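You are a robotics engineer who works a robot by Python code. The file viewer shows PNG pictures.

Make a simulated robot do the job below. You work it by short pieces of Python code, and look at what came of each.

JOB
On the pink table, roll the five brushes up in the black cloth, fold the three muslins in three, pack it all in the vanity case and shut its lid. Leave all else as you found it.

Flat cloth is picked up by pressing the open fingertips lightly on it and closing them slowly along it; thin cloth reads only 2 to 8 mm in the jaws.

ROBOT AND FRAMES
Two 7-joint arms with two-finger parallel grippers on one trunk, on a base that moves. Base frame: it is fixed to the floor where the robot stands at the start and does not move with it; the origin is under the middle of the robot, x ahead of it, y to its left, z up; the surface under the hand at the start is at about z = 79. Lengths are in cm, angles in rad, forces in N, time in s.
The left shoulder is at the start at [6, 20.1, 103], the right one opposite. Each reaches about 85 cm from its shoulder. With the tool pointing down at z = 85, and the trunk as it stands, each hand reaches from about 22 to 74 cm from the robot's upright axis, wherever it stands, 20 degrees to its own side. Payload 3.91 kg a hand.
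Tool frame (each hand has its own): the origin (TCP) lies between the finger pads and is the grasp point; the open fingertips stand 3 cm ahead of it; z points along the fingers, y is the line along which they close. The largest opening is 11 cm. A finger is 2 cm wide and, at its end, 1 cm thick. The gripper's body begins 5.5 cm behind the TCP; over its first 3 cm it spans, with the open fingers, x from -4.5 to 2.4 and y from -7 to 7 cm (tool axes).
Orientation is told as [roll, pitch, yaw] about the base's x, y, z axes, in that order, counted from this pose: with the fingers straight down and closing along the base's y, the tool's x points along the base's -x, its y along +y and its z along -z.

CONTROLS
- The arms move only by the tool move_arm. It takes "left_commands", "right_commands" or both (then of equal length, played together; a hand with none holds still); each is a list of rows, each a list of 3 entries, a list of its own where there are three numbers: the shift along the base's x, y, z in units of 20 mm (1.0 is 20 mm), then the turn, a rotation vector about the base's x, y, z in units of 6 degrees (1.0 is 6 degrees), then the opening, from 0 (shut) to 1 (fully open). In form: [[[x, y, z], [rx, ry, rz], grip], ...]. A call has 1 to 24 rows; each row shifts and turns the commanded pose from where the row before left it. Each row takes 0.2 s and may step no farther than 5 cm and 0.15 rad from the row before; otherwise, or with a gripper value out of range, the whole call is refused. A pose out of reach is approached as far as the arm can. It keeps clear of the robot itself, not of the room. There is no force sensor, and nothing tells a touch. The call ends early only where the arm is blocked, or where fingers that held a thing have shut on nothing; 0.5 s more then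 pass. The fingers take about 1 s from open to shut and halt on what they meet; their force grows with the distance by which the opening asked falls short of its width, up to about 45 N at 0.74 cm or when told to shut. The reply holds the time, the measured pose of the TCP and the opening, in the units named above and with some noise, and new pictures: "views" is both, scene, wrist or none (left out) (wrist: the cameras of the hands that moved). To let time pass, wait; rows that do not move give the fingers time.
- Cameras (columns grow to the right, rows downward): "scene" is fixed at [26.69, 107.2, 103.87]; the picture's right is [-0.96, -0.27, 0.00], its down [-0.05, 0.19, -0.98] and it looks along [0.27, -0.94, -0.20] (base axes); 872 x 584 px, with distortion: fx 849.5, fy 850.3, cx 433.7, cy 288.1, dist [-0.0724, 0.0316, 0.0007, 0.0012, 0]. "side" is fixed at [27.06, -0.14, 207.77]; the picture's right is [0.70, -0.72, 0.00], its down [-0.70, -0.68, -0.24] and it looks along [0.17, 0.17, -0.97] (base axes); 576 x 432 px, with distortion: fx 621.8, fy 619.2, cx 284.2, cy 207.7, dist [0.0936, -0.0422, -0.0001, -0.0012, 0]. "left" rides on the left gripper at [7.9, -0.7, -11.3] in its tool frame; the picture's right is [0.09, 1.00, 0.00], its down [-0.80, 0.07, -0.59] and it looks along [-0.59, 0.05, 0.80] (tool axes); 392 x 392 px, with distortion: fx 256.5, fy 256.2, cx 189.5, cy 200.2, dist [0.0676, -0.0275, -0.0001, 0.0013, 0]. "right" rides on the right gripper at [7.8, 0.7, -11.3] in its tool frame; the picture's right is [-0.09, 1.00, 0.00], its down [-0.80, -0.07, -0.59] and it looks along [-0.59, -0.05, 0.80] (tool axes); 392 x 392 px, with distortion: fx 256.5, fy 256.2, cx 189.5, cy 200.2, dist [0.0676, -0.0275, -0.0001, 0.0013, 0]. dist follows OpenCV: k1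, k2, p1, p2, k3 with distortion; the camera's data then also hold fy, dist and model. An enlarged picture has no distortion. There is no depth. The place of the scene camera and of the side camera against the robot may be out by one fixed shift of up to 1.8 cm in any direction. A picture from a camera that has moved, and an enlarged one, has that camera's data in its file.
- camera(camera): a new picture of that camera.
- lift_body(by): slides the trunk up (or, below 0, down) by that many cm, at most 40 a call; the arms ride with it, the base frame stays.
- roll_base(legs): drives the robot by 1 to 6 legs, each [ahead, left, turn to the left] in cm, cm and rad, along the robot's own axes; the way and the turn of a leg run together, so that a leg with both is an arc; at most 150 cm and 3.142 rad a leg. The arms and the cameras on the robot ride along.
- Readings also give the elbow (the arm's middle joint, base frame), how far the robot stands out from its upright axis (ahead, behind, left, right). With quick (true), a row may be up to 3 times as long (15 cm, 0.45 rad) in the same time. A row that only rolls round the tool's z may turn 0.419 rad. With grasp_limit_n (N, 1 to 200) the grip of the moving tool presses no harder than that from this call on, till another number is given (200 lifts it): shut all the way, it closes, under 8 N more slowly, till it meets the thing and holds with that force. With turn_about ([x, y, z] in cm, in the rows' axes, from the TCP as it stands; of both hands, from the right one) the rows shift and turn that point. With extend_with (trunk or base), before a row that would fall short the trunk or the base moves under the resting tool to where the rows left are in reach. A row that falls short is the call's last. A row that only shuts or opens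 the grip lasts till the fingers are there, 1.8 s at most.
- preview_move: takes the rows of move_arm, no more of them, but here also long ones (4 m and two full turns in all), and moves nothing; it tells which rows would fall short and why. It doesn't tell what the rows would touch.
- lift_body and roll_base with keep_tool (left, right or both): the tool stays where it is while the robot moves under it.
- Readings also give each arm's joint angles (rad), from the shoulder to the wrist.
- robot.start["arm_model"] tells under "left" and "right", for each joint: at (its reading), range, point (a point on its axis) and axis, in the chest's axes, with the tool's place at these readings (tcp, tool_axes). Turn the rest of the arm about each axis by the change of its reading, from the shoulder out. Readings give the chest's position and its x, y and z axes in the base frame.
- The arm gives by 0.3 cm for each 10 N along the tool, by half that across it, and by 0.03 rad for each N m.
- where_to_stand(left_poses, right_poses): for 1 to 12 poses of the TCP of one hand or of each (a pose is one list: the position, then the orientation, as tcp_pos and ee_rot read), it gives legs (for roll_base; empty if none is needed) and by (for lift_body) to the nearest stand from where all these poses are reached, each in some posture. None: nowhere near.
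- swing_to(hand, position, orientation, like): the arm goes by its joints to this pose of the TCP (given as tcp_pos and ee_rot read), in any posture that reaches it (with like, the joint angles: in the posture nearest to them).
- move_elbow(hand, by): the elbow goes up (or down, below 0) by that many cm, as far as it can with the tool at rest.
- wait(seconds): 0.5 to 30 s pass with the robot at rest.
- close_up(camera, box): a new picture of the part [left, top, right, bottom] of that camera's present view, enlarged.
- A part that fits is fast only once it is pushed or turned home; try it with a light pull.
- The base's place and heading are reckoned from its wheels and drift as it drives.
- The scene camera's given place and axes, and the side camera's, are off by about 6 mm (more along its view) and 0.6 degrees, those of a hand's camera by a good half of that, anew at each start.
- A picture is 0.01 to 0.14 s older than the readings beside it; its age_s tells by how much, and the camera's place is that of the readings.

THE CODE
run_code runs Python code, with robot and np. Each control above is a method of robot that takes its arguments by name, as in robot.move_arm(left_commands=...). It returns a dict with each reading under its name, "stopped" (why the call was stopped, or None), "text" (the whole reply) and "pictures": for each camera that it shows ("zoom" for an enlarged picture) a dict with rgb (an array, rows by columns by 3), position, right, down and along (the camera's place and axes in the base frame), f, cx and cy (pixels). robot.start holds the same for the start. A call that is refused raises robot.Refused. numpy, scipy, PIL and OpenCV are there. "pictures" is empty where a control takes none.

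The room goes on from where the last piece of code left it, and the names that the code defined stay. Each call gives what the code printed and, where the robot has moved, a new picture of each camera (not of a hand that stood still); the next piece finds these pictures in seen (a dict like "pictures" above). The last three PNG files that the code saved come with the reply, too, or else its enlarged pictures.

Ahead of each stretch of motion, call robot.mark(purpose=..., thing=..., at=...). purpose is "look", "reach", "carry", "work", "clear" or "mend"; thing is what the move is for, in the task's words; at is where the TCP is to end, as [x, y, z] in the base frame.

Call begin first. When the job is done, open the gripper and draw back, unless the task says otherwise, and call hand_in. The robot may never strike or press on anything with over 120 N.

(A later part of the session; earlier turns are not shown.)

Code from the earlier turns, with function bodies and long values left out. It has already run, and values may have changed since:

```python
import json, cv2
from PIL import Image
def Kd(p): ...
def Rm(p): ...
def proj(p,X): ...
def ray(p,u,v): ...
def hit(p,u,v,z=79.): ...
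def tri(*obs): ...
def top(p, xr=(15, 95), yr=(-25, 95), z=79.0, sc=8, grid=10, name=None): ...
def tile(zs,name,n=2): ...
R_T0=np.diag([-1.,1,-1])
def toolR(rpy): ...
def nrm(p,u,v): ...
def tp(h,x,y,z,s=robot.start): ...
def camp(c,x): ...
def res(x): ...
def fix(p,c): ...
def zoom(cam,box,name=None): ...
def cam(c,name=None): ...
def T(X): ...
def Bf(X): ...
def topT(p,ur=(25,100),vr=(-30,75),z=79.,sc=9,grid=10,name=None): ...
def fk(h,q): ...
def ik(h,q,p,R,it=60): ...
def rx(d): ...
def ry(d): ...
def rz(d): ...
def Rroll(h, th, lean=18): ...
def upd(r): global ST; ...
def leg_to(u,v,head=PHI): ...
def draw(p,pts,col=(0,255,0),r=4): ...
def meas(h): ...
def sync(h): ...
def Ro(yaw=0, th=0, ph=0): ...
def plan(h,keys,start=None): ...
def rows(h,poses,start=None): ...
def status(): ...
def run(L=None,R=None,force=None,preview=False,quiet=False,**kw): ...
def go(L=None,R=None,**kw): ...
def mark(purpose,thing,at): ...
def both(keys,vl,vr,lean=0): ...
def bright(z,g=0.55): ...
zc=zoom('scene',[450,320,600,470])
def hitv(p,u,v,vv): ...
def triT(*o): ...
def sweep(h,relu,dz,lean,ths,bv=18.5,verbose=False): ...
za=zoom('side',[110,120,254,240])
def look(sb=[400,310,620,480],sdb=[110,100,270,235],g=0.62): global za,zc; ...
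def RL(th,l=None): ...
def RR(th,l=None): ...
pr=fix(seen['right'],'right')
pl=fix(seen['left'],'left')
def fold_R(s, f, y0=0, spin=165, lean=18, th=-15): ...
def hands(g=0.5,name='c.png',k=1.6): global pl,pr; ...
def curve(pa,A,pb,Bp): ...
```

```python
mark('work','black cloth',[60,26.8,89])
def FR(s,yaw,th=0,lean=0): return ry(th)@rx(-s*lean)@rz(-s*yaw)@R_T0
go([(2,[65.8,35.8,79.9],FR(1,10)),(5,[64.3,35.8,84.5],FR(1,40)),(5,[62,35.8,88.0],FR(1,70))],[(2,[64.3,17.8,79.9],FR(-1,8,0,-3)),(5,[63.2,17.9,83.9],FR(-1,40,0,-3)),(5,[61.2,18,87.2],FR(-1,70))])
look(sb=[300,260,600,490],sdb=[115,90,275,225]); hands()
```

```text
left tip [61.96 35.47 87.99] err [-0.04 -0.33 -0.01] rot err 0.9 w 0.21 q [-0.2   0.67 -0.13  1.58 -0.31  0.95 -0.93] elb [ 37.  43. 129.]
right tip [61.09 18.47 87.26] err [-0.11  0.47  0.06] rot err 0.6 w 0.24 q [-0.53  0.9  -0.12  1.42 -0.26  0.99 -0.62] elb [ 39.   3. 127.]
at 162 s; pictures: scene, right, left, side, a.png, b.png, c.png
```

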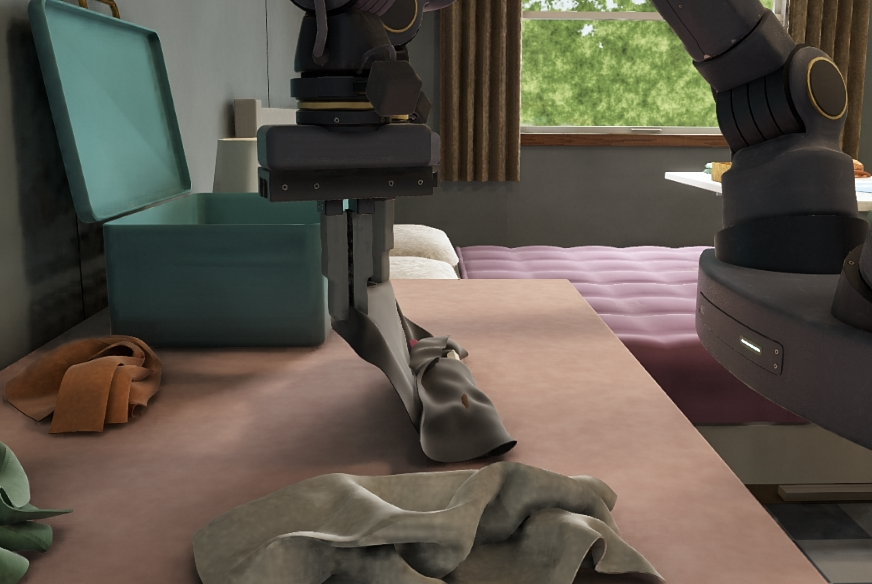

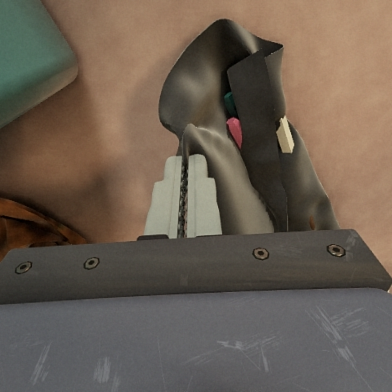

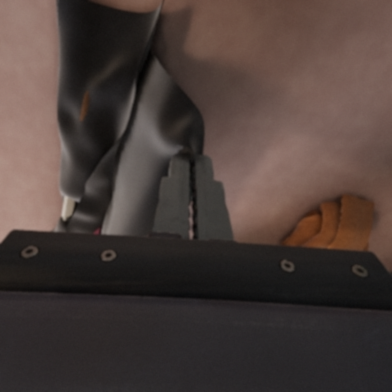

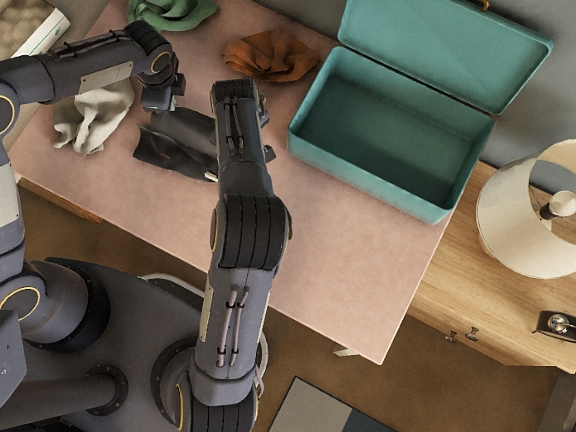

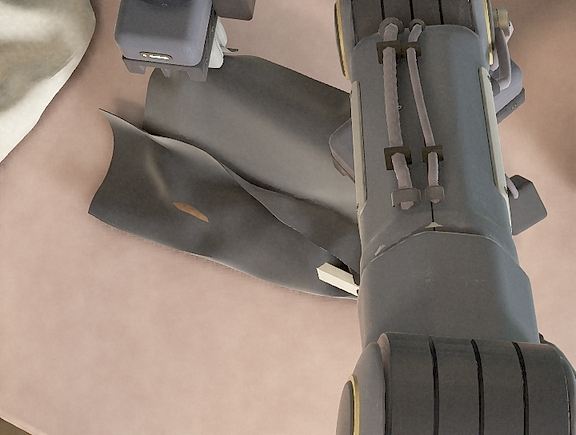

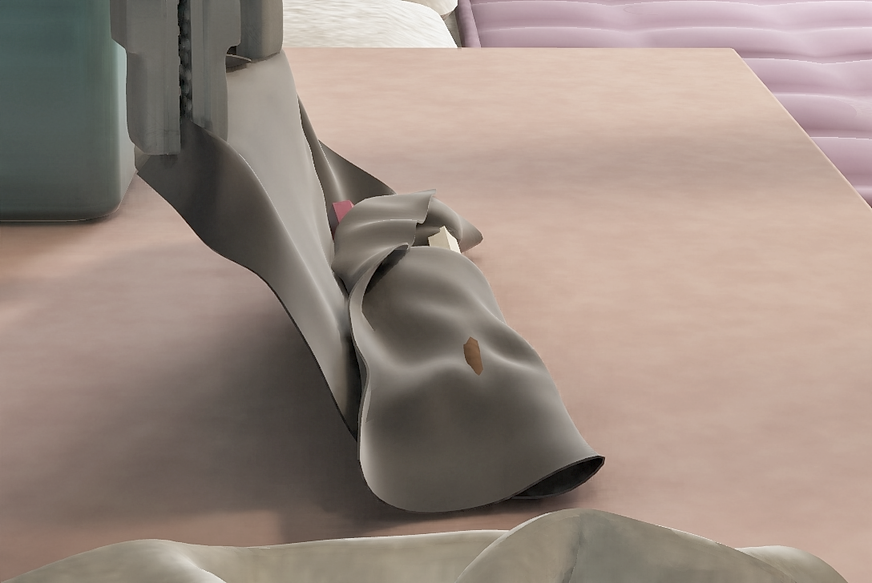

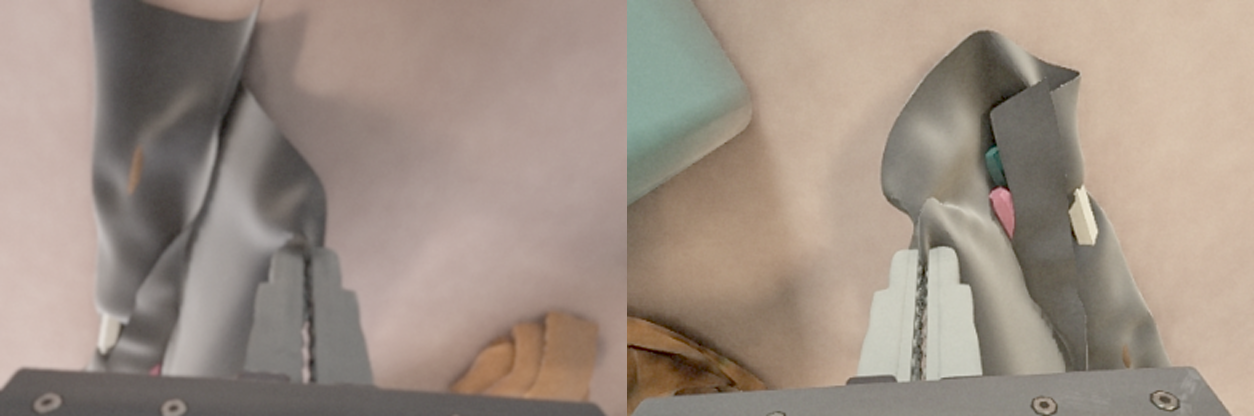

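```python
go([(2,[61.6,35.1,88.4],FR(1,78)),(6,[58.8,35.0,92.3],FR(1,90))],[(2,[60.9,18.8,87.6],FR(-1,78)),(6,[58.4,18.9,91.5],FR(-1,90))])
look(sb=[320,230,620,480],sdb=[115,90,275,225]); hands()
```

```text
left tip [58.8  35.05 92.25] err [ 0.    0.05 -0.05] rot err 0.3 w 0.21 q [-0.2   0.54 -0.05  1.67 -0.37  1.03 -1.2 ] elb [ 34.  45. 132.]
right tip [58.27 19.01 91.45] err [-0.13  0.11 -0.05] rot err 0.1 w 0.24 q [-0.55  0.79 -0.03  1.48 -0.33  1.07 -0.87] elb [ 37.   1. 130.]
at 165 s; pictures: scene, right, left, side, a.png, b.png, c.png
```

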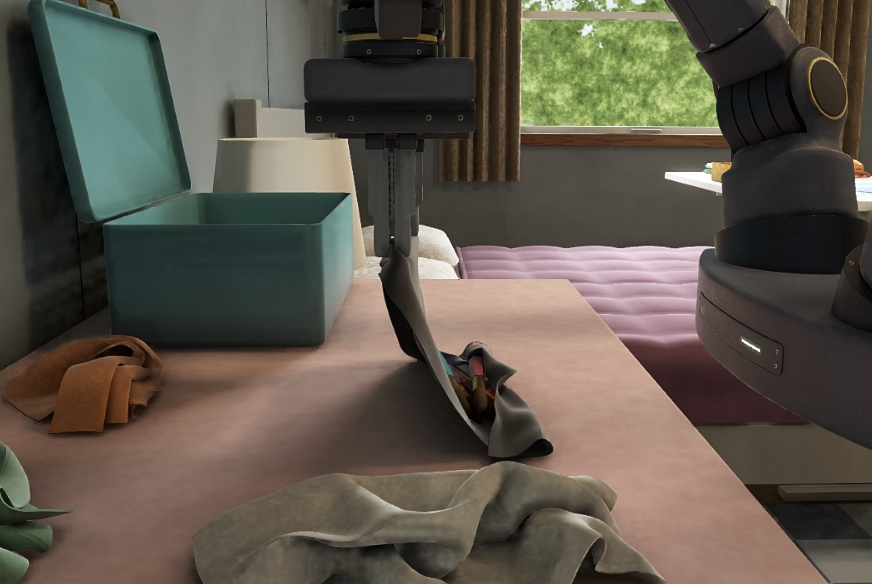

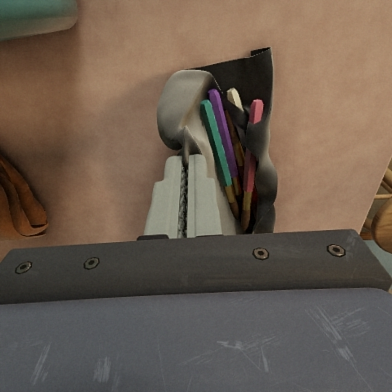

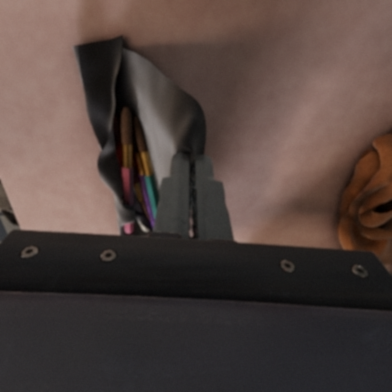

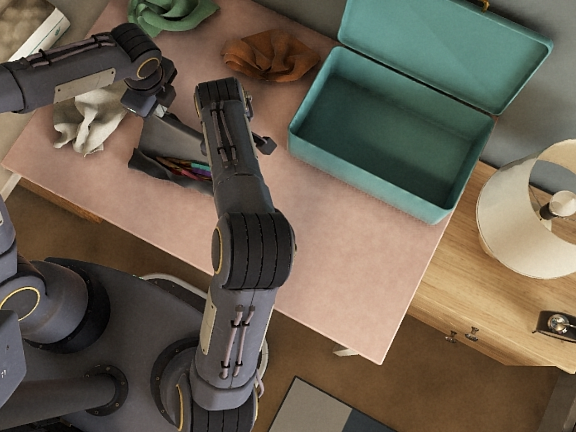

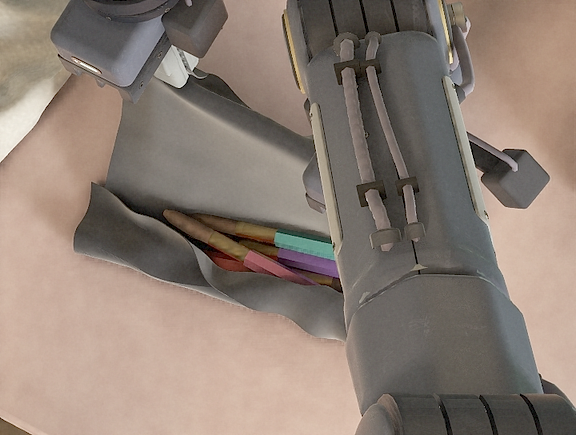

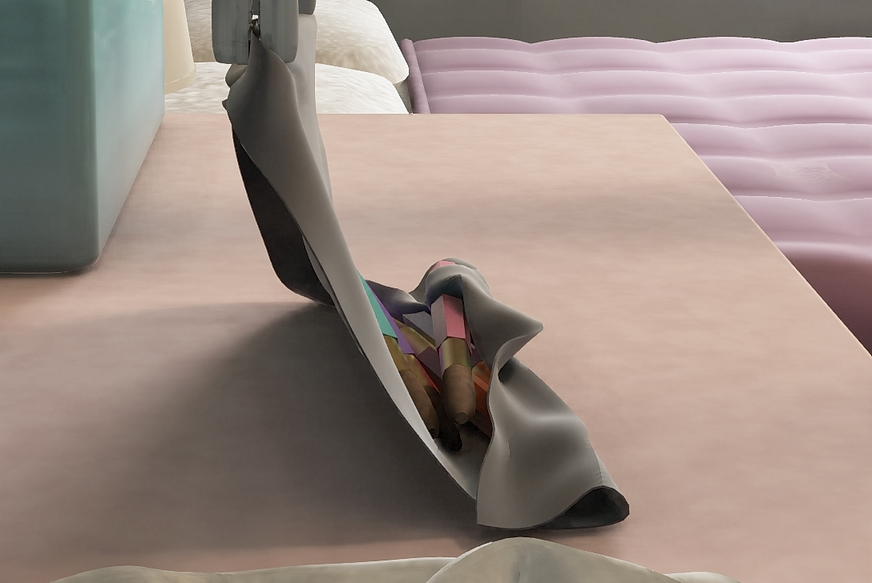

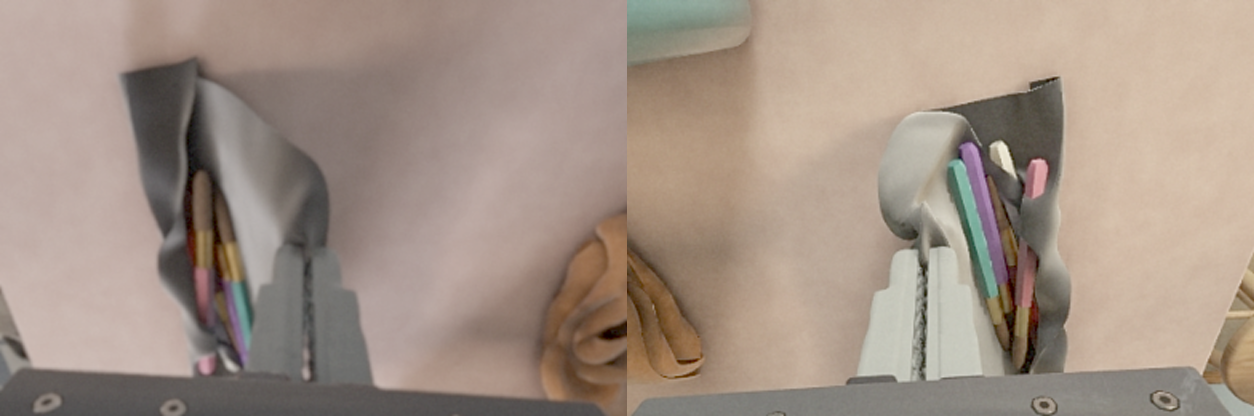

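```python
zr=zoom('right',[160,40,300,180]); zr2=zoom('right',[170,110,300,240]); zl=zoom('left',[60,90,210,240])
Image.fromarray(cv2.resize(bright(zr,0.5),None,fx=2.2,fy=2.2,interpolation=cv2.INTER_CUBIC)).save('a.png')
tile([cv2.resize(bright(z,0.5),None,fx=1.6,fy=1.6,interpolation=cv2.INTER_CUBIC) for z in(zl,zr2)],'b.png')
zc=zoom('scene',[420,330,560,430]); Image.fromarray(bright(zc,0.6)).save('c.png')
```

```text
at 165 s; pictures: a.png, b.png, c.png
```

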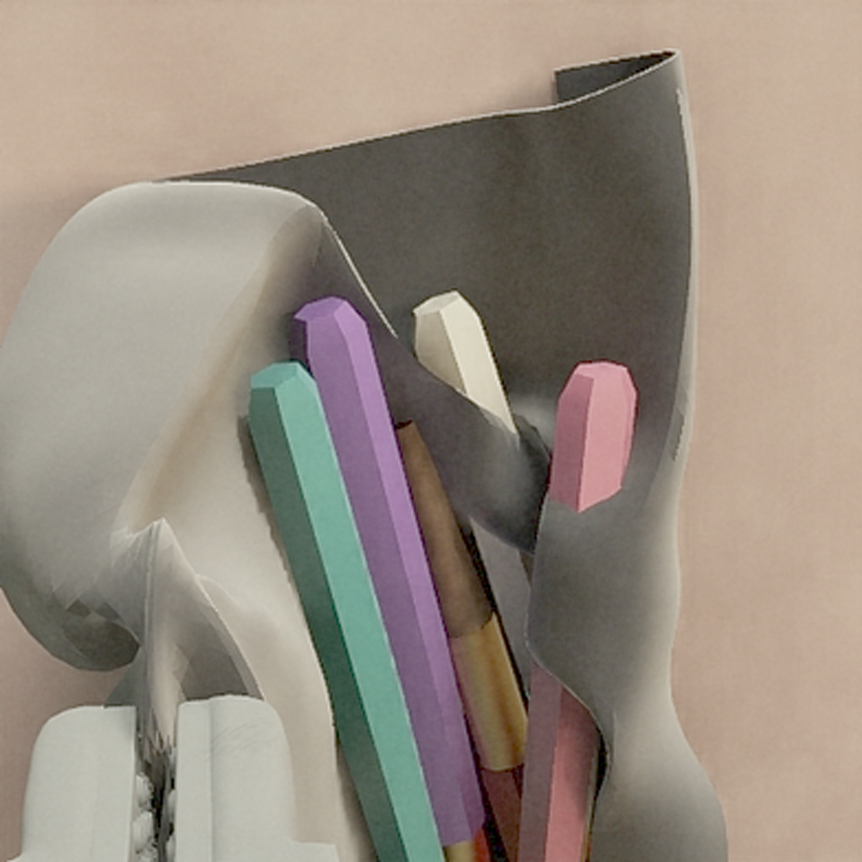

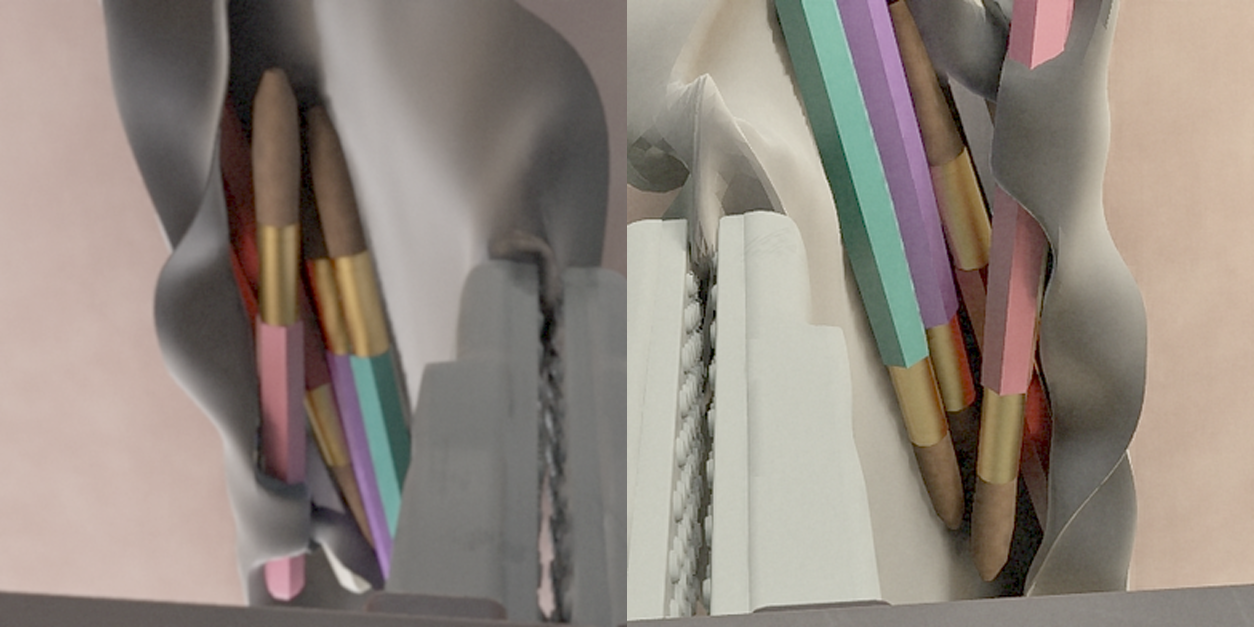

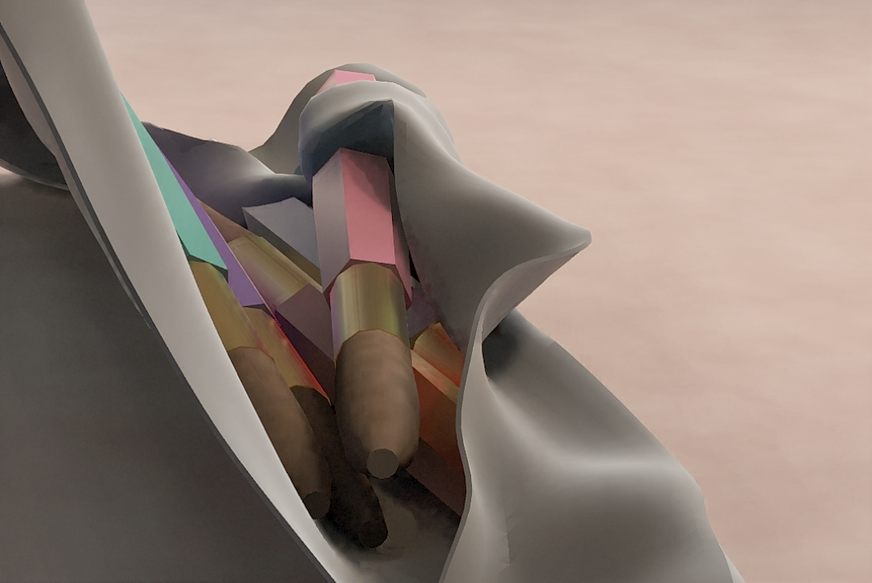

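```python
mark('mend','black cloth',[66,27,80])
go([(7,[63.5,35.3,87.3],FR(1,40)),(6,[66.6,35.9,79.6],FR(1,0))],[(7,[63,18.6,86.8],FR(-1,40)),(6,[65.8,18.1,79.6],FR(-1,0))])
go([(1,None,None,3)],[(1,None,None,3)],force=200,quiet=True)
go([(3,[65.5,36,84],FR(1,20)),(9,[53,35,87],FR(1,90),2.4)],[(3,[64.5,18,84],FR(-1,10)),(9,[51,14.5,85],FR(-1,80),0)])
look(sb=[280,290,600,490],sdb=[115,90,275,225]); hands()
```

```text
left tip [66.58 35.99 79.59] err [-0.02  0.09 -0.01] rot err 0.2 w 0.21 q [-0.26  0.95 -0.38  1.41 -0.06  0.83  0.09] elb [ 43.  38. 124.]
right tip [65.69 18.07 79.51] err [-0.11 -0.03 -0.09] rot err 0.2 w 0.24 q [-0.58  1.16 -0.38  1.24  0.03  0.92  0.37] elb [ 42.   9. 122.]
left tip [52.96 35.06 87.04] err [-0.04  0.06  0.04] rot err 0.3 w 2.41 q [-0.2   0.5  -0.08  1.94 -0.44  0.8  -1.11] elb [ 33.  45. 132.]
right tip [50.86 14.53 84.97] err [-0.14  0.03 -0.03] rot err 0.5 w 0.0 q [-0.57  0.71 -0.12  1.88 -0.36  0.74 -0.65] elb [ 35.   0. 131.]
at 172 s; pictures: scene, right, left, side, a.png, b.png, c.png
```

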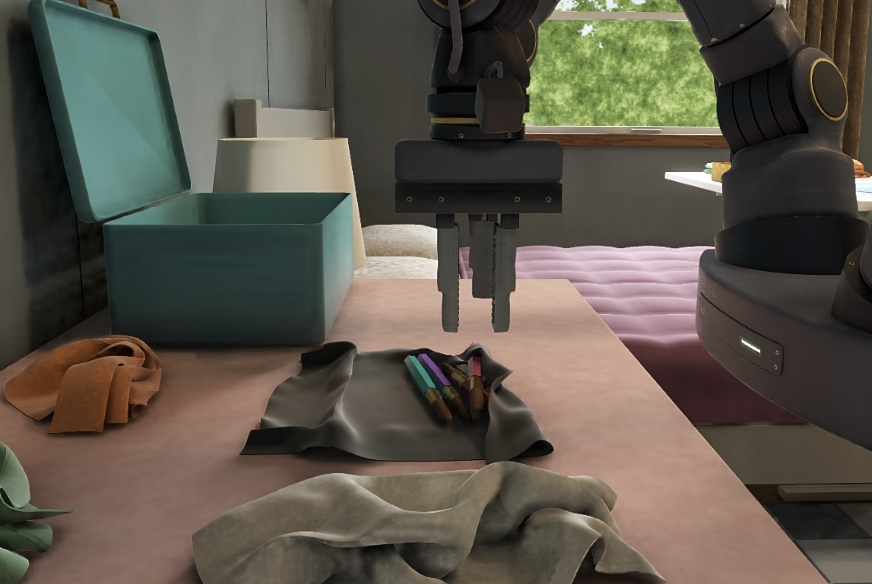

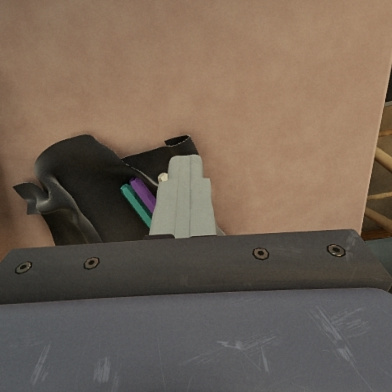

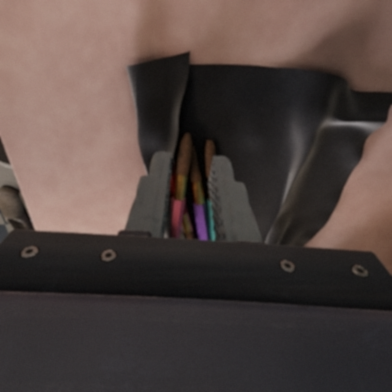

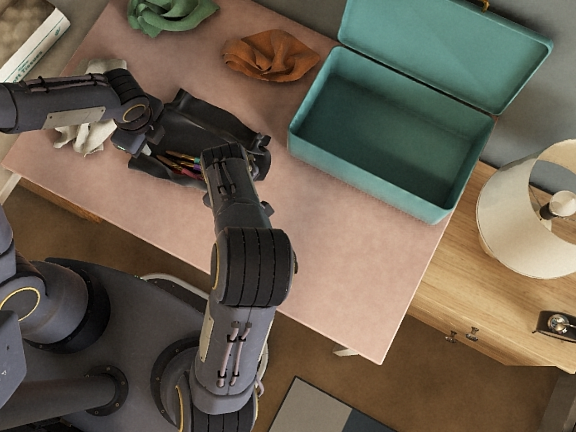

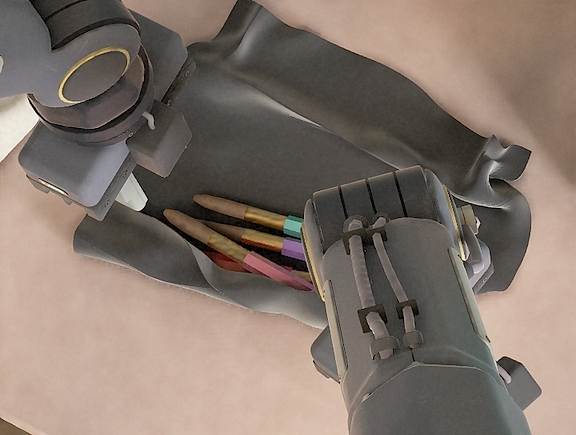

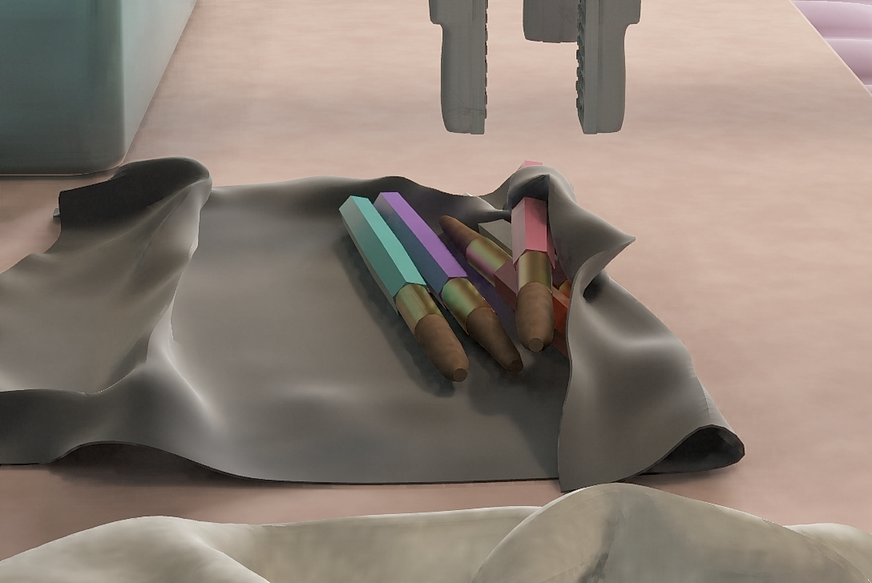

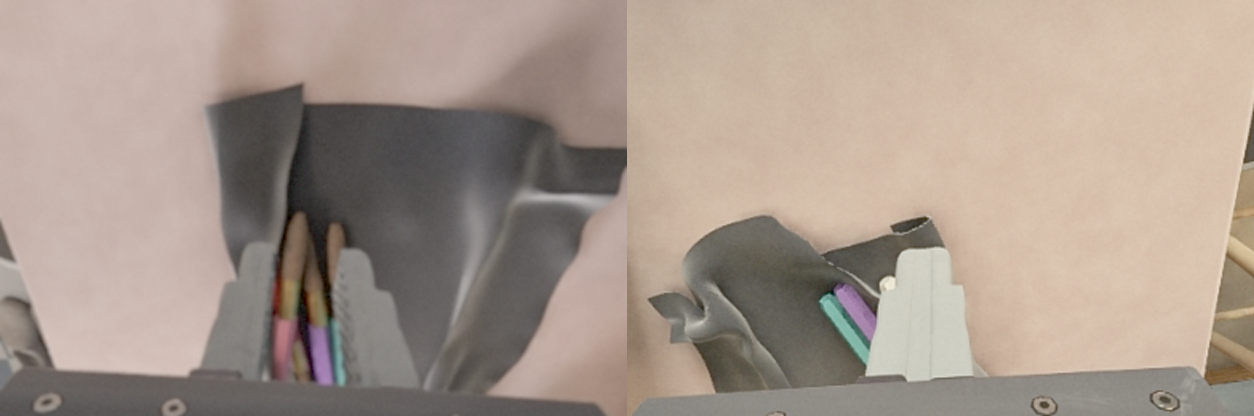

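```python
tip=triT((za,165,212),(zc,537,345)); j=triT((za,246,258),(zc,533,250)); print(tip,j)
d=(tip[0]-j[0]); d/=np.linalg.norm(d); print(d,'end',j[0]-10*d)
print('teal',triT((za,195,198),(zc,459,375)),triT((za,287,224),(zc,410,292)))
print('purple',triT((za,282,245),(zc,455,287)),'red j',triT((za,296,279),(zc,503,270)))
print('R end',T(hit(pr,166,141,79.2)),T(hit(pr,188,137,80)),T(hit(pr,122,159,79.3)),'cream end',T(hit(pr,163,178,79.9)))
print('flap edge',triT((za,205,285),(zc,635,240)),'L corner',T(hit(pl,189,53,79.3)),T(hit(pl,130,66,79.8)))
```

```text
(array([52.8 , 35.05, 80.85]), [0.01, 0.01]) (array([52.47, 28.53, 81.46]), [0.06, 0.06])
[ 0.05  0.99 -0.09] end [51.95 18.58 82.38]
teal (array([54.85, 34.18, 79.69]), [0.01, 0.01]) (array([56.1 , 27.76, 79.92]), [0.05, 0.05])
purple (array([54.71, 27.32, 79.92]), [0.09, 0.09]) red j (array([53.14, 25.36, 79.81]), [0.12, 0.12])
R end [52.9  14.72 79.2 ] [50.95 14.53 80.  ] [57.07 15.31 79.3 ] cream end [54.08 17.68 79.9 ]
flap edge (array([49.54, 29.76, 82.13]), [0.1, 0.1]) L corner [52.42 40.31 79.3 ] [48.18 39.18 79.8 ]
at 172 s; pictures: none, as the robot has not moved
```

```python
mark('mend','pink brush',[52.6,30,81])
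go([(4,[52.6,30.2,83.2],Ro(-93),2.1),(3,[52.57,30.0,80.95])],[(4,[52.2,15.7,82],Ro(90)),(3,[52.2,15.8,79.1])])
go([(1,None,None,0)],None,force=15)
look(sb=[380,300,600,470],sdb=[115,90,275,225]); hands()
```

```text
left tip [52.46 30.02 81.  ] err [-0.11  0.02  0.05] rot err 0.2 w 2.11 q [-0.29  0.7  -0.09  1.95 -0.5   0.63 -0.97] elb [ 38.  41. 129.]
right tip [52.03 15.79 79.17] err [-0.17 -0.01  0.07] rot err 0.1 w 0.0 q [-0.52  0.88 -0.09  1.83 -0.42  0.63 -0.76] elb [ 39.   2. 128.]
left tip [52.45 30.04 81.01] err [-0.12  0.04  0.06] rot err 0.3 w 0.91 q [-0.29  0.7  -0.09  1.96 -0.5   0.62 -0.96] elb [ 38.  41. 129.]
right tip [52.04 15.79 79.17] err [-0.16 -0.01  0.07] rot err 0.1 w 0.0 q [-0.52  0.88 -0.09  1.83 -0.42  0.63 -0.76] elb [ 39.   2. 128.]
at 176 s; pictures: scene, right, left, side, a.png, b.png, c.png
```

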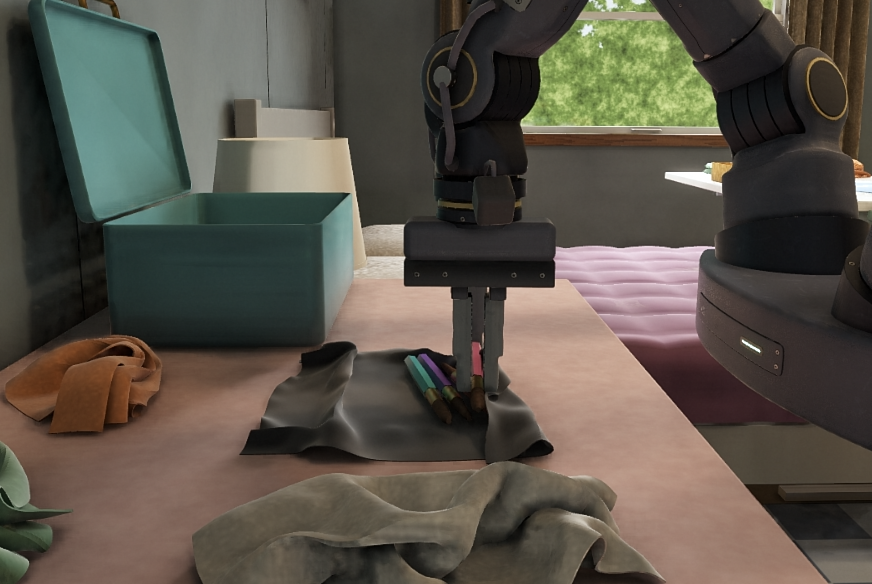

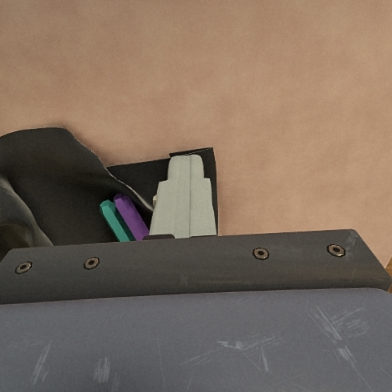

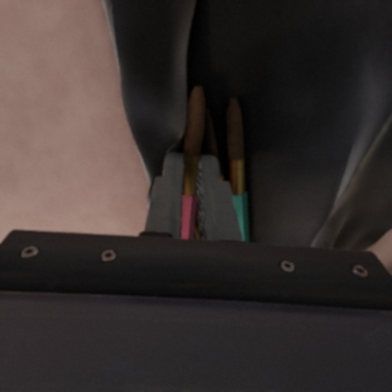

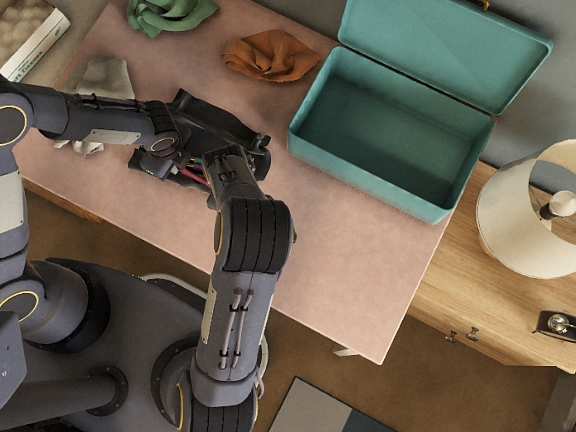

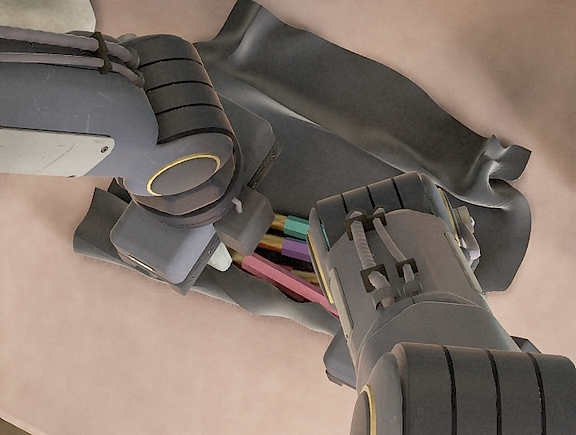

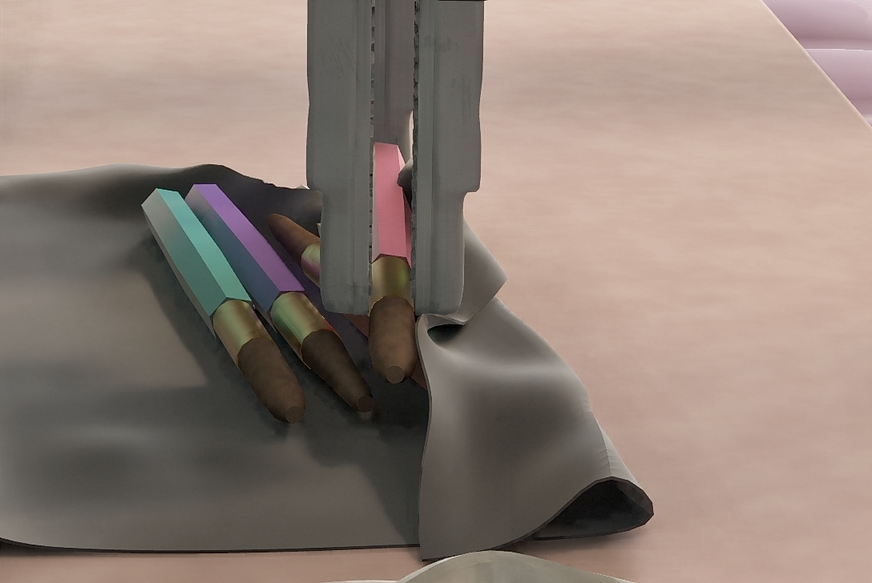

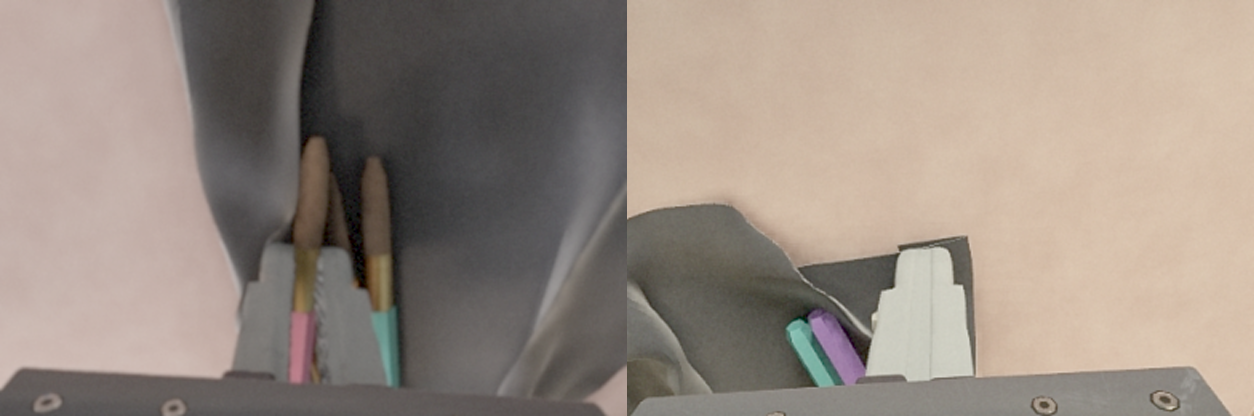

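```python
go([(7,[52.9,36.3,81.6]),(3,[53.2,36.8,84])],None)
look(sb=[380,300,600,470],sdb=[115,90,275,225]); hands()
```

```text
left tip [53.15 36.83 84.07] err [-0.05  0.03  0.07] rot err 0.4 w 0.9 q [-0.13  0.55 -0.07  1.96 -0.49  0.71 -1.16] elb [ 34.  46. 131.]
right tip [52.04 15.8  79.17] err [-0.16  0.    0.07] rot err 0.2 w 0.0 q [-0.52  0.88 -0.09  1.83 -0.42  0.63 -0.76] elb [ 39.   2. 128.]
at 178 s; pictures: scene, left, side, a.png, b.png, c.png
```

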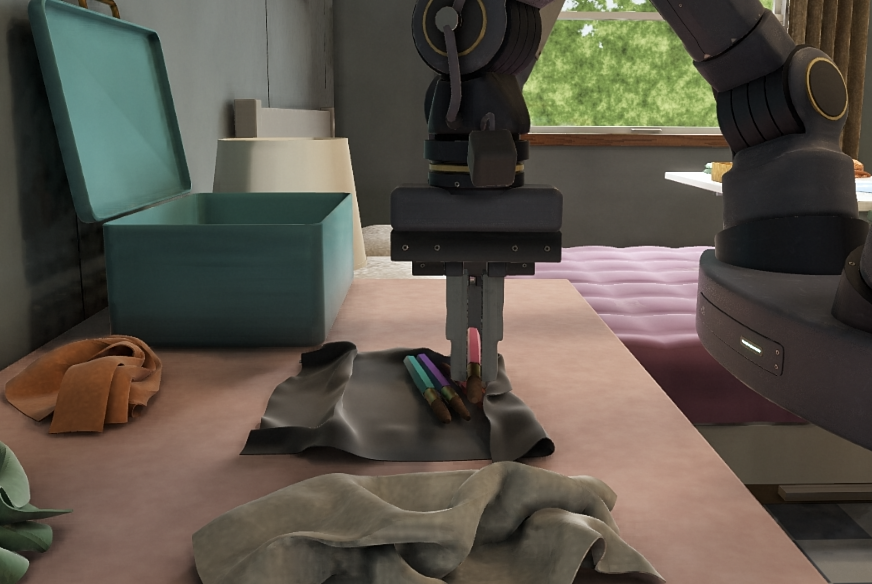

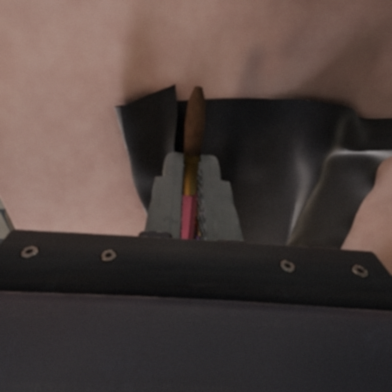

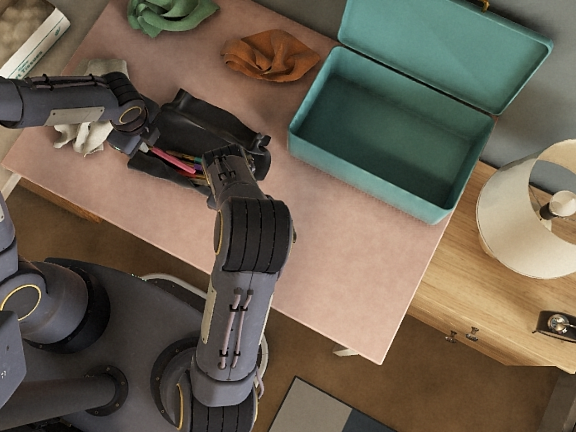

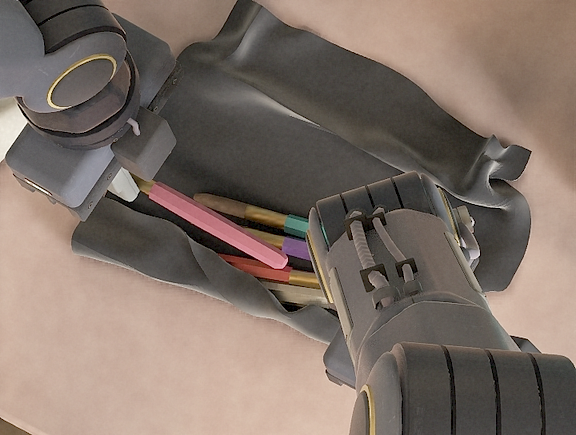

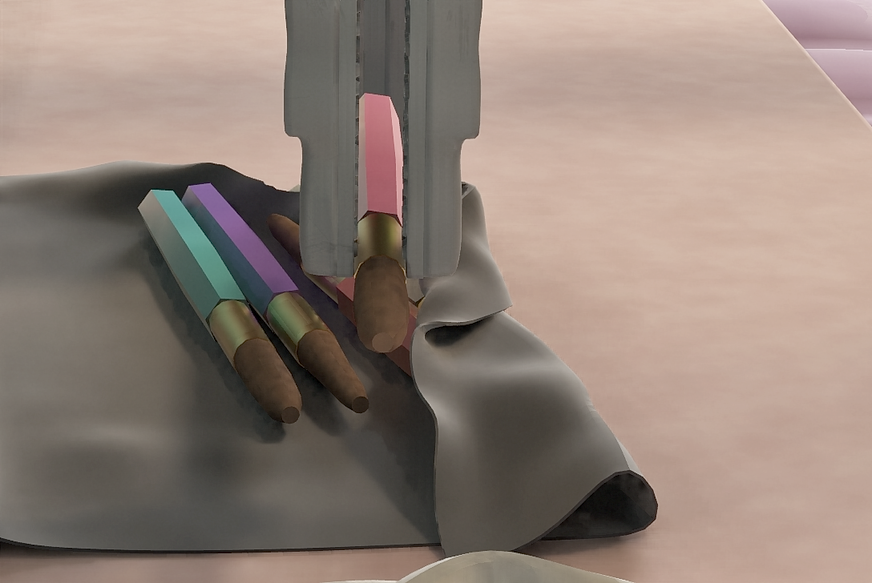

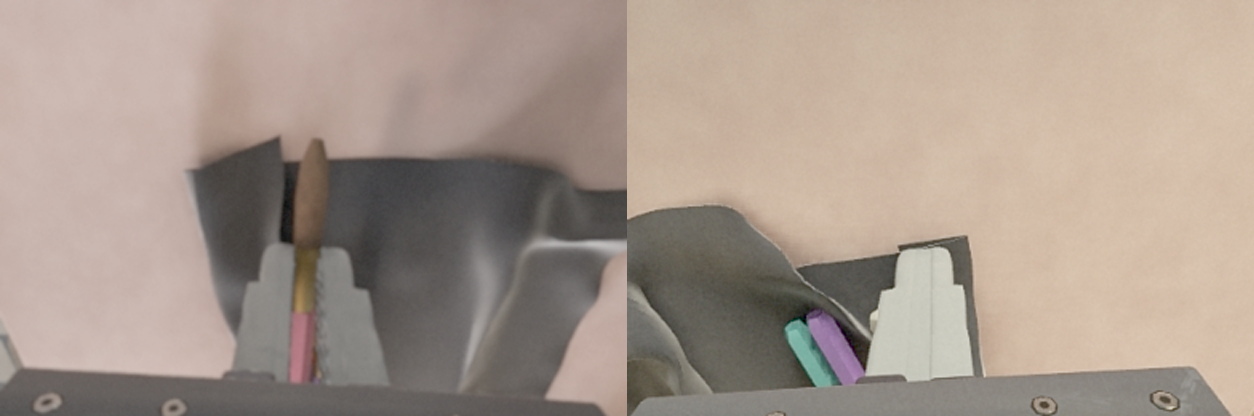

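```python
mark('mend','pink brush',[75,36,79.3])
go([(8,[73.5,36.5,84.3],Ro(-90,0,-4)),(3,[74.6,36.3,79.45])],None)
go([(1,None,None,2.4)],None,quiet=True)
mark('mend','cream brush',[51.5,26,79.5])
go([(3,[74,36.2,84]),(8,[52.5,34,85],Ro(-84,0,10),2.2)],None)
look(sb=[380,300,600,470],sdb=[115,90,275,225]); hands()
```

```text
left tip [74.55 36.36 79.64] err [-0.05  0.06  0.19] rot err 0.4 w 0.92 q [-0.06  1.13 -0.03  0.96 -0.43  1.11 -1.31] elb [ 47.  41. 117.]
right tip [52.05 15.82 79.17] err [-0.15  0.02  0.07] rot err 0.0 w 0.0 q [-0.52  0.88 -0.09  1.83 -0.42  0.63 -0.76] elb [ 39.   2. 128.]
left tip [52.39 34.1  85.09] err [-0.11  0.1   0.09] rot err 0.2 w 2.42 q [-0.03  0.51  0.02  1.98 -0.29  0.68 -1.18] elb [ 33.  48. 131.]
right tip [52.05 15.82 79.17] err [-0.15  0.02  0.07] rot err 0.1 w 0.0 q [-0.52  0.89 -0.09  1.83 -0.42  0.63 -0.76] elb [ 39.   3. 128.]
at 186 s; pictures: scene, left, side, a.png, b.png, c.png
```

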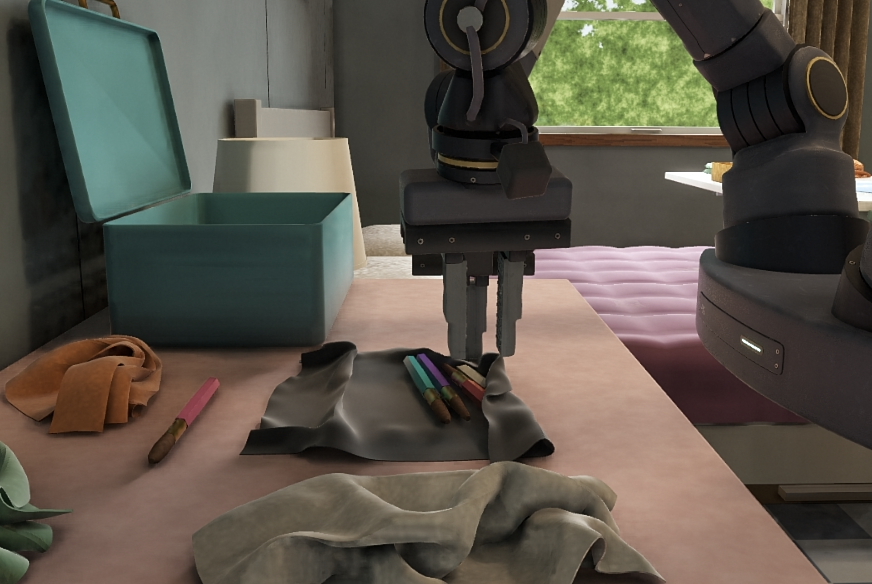

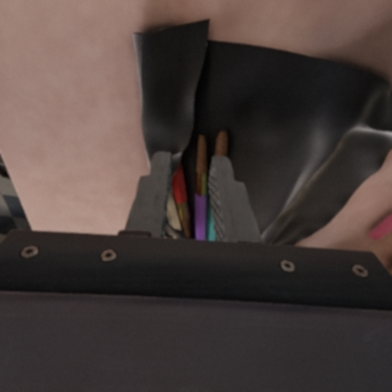

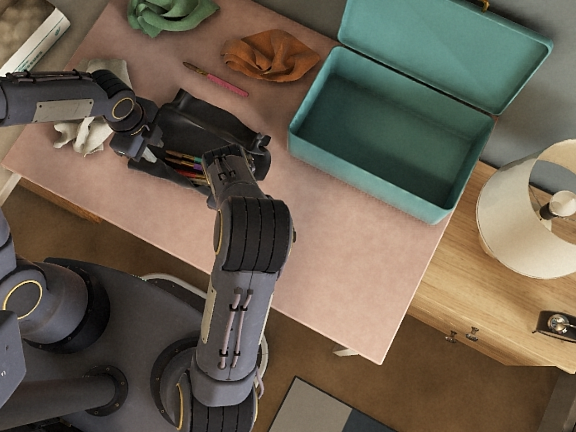

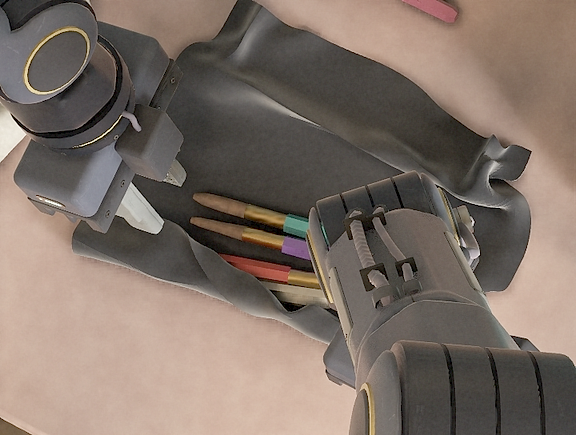

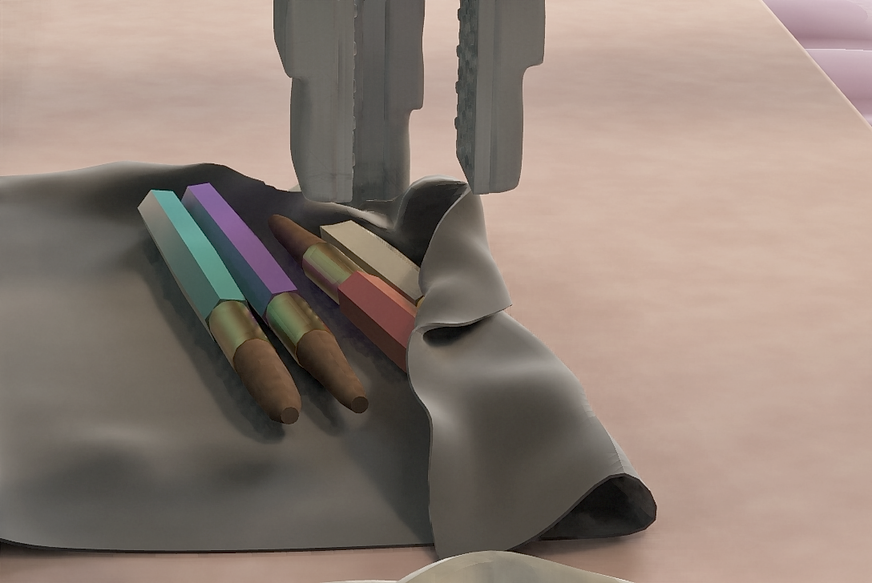

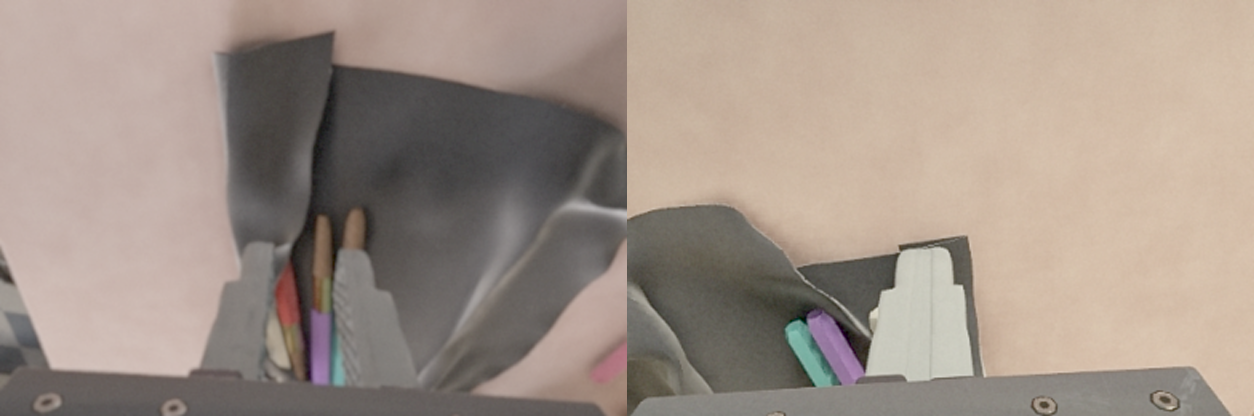

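```python
zs=zoom('side',[160,135,220,180]); Image.fromarray(bright(zs,0.6)).save('a.png')
pt=triT((za,191,219),(zc,360,404))[0]; pj=triT((za,283,245),(zc,284,305))[0]; tt=triT((za,195,198),(zc,291,414))[0]; tj=triT((za,287,224),(zc,228,315))[0]; rj=triT((za,290,277),(zc,358,287))[0]
print(pt,pj,tt,tj,rj,'red',T(hit(za,235,262,79.8)),T(hit(zc,275,219,79.75)))
im=topT(zs,(48,60),(20,38),z=79.85,sc=48,grid=1); Image.fromarray(bright(im)).save('b.png')
```

```text
[53.4  33.65 79.73] [54.77 27.28 79.86] [54.87 34.18 79.69] [56.15 27.79 79.79] [52.99 25.78 79.84] red [52.17 29.53 79.8 ] [54.93 19.64 79.75]
at 186 s; pictures: a.png, b.png
```

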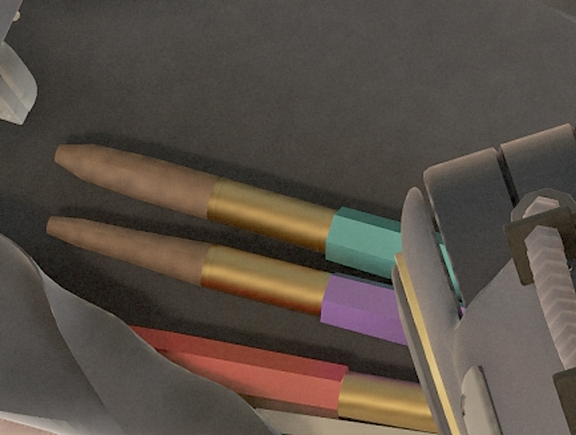

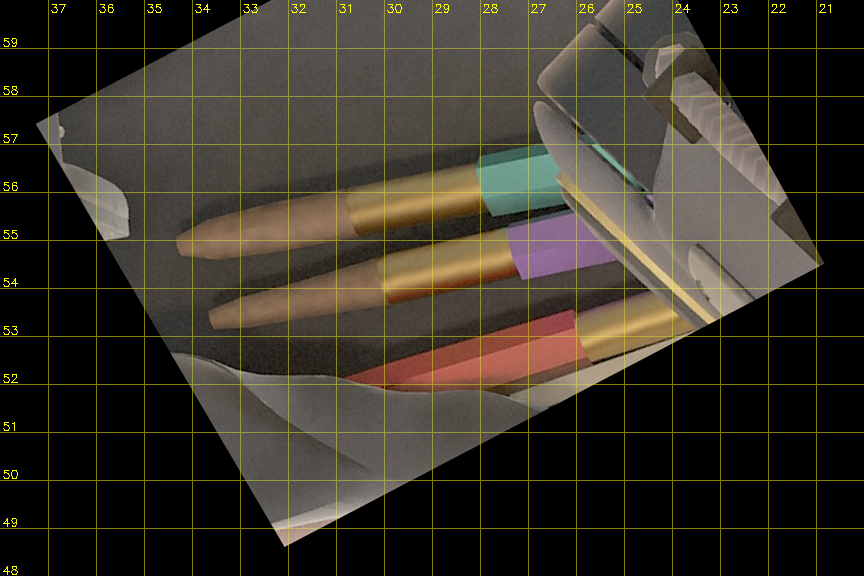

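```python
mark('mend','purple and teal brushes',[55.4,29.1,79.4])
go([(4,[55.4,29.3,81.8],Ro(-78,0,2),3.0),(3,[55.48,29.05,79.42])],None)
go([(1,None,None,0)],None,force=15)
go([(3,[56,29.6,83.8]),(7,[70.3,35.3,84],Ro(-90,0,0)),(3,[71.3,36,79.3])],None)
look(sb=[140,300,600,490],sdb=[115,60,295,225])
```

```text
left tip [55.45 29.09 79.43] err [-0.03  0.04  0.01] rot err 0.1 w 3.02 q [-0.28  0.79 -0.11  1.84 -0.4   0.62 -0.82] elb [ 40.  40. 128.]
right tip [52.05 15.82 79.17] err [-0.15  0.02  0.07] rot err 0.1 w 0.0 q [-0.52  0.88 -0.09  1.83 -0.42  0.63 -0.76] elb [ 39.   3. 128.]
left tip [55.44 29.1  79.42] err [-0.04  0.05  0.  ] rot err 0.2 w 2.08 q [-0.28  0.78 -0.11  1.84 -0.41  0.61 -0.82] elb [ 40.  40. 128.]
right tip [52.05 15.82 79.17] err [-0.15  0.02  0.07] rot err 0.1 w 0.0 q [-0.52  0.88 -0.09  1.83 -0.42  0.63 -0.76] elb [ 39.   3. 128.]
left tip [71.26 36.05 79.43] err [-0.04  0.05  0.13] rot err 0.2 w 2.06 q [-0.04  1.03 -0.01  1.17 -0.41  0.99 -1.3 ] elb [ 46.  43. 120.]
right tip [52.05 15.82 79.17] err [-0.15  0.02  0.07] rot err 0.1 w 0.0 q [-0.52  0.88 -0.09  1.83 -0.42  0.63 -0.76] elb [ 39.   3. 128.]
at 197 s; pictures: scene, left, side, a.png, b.png
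```

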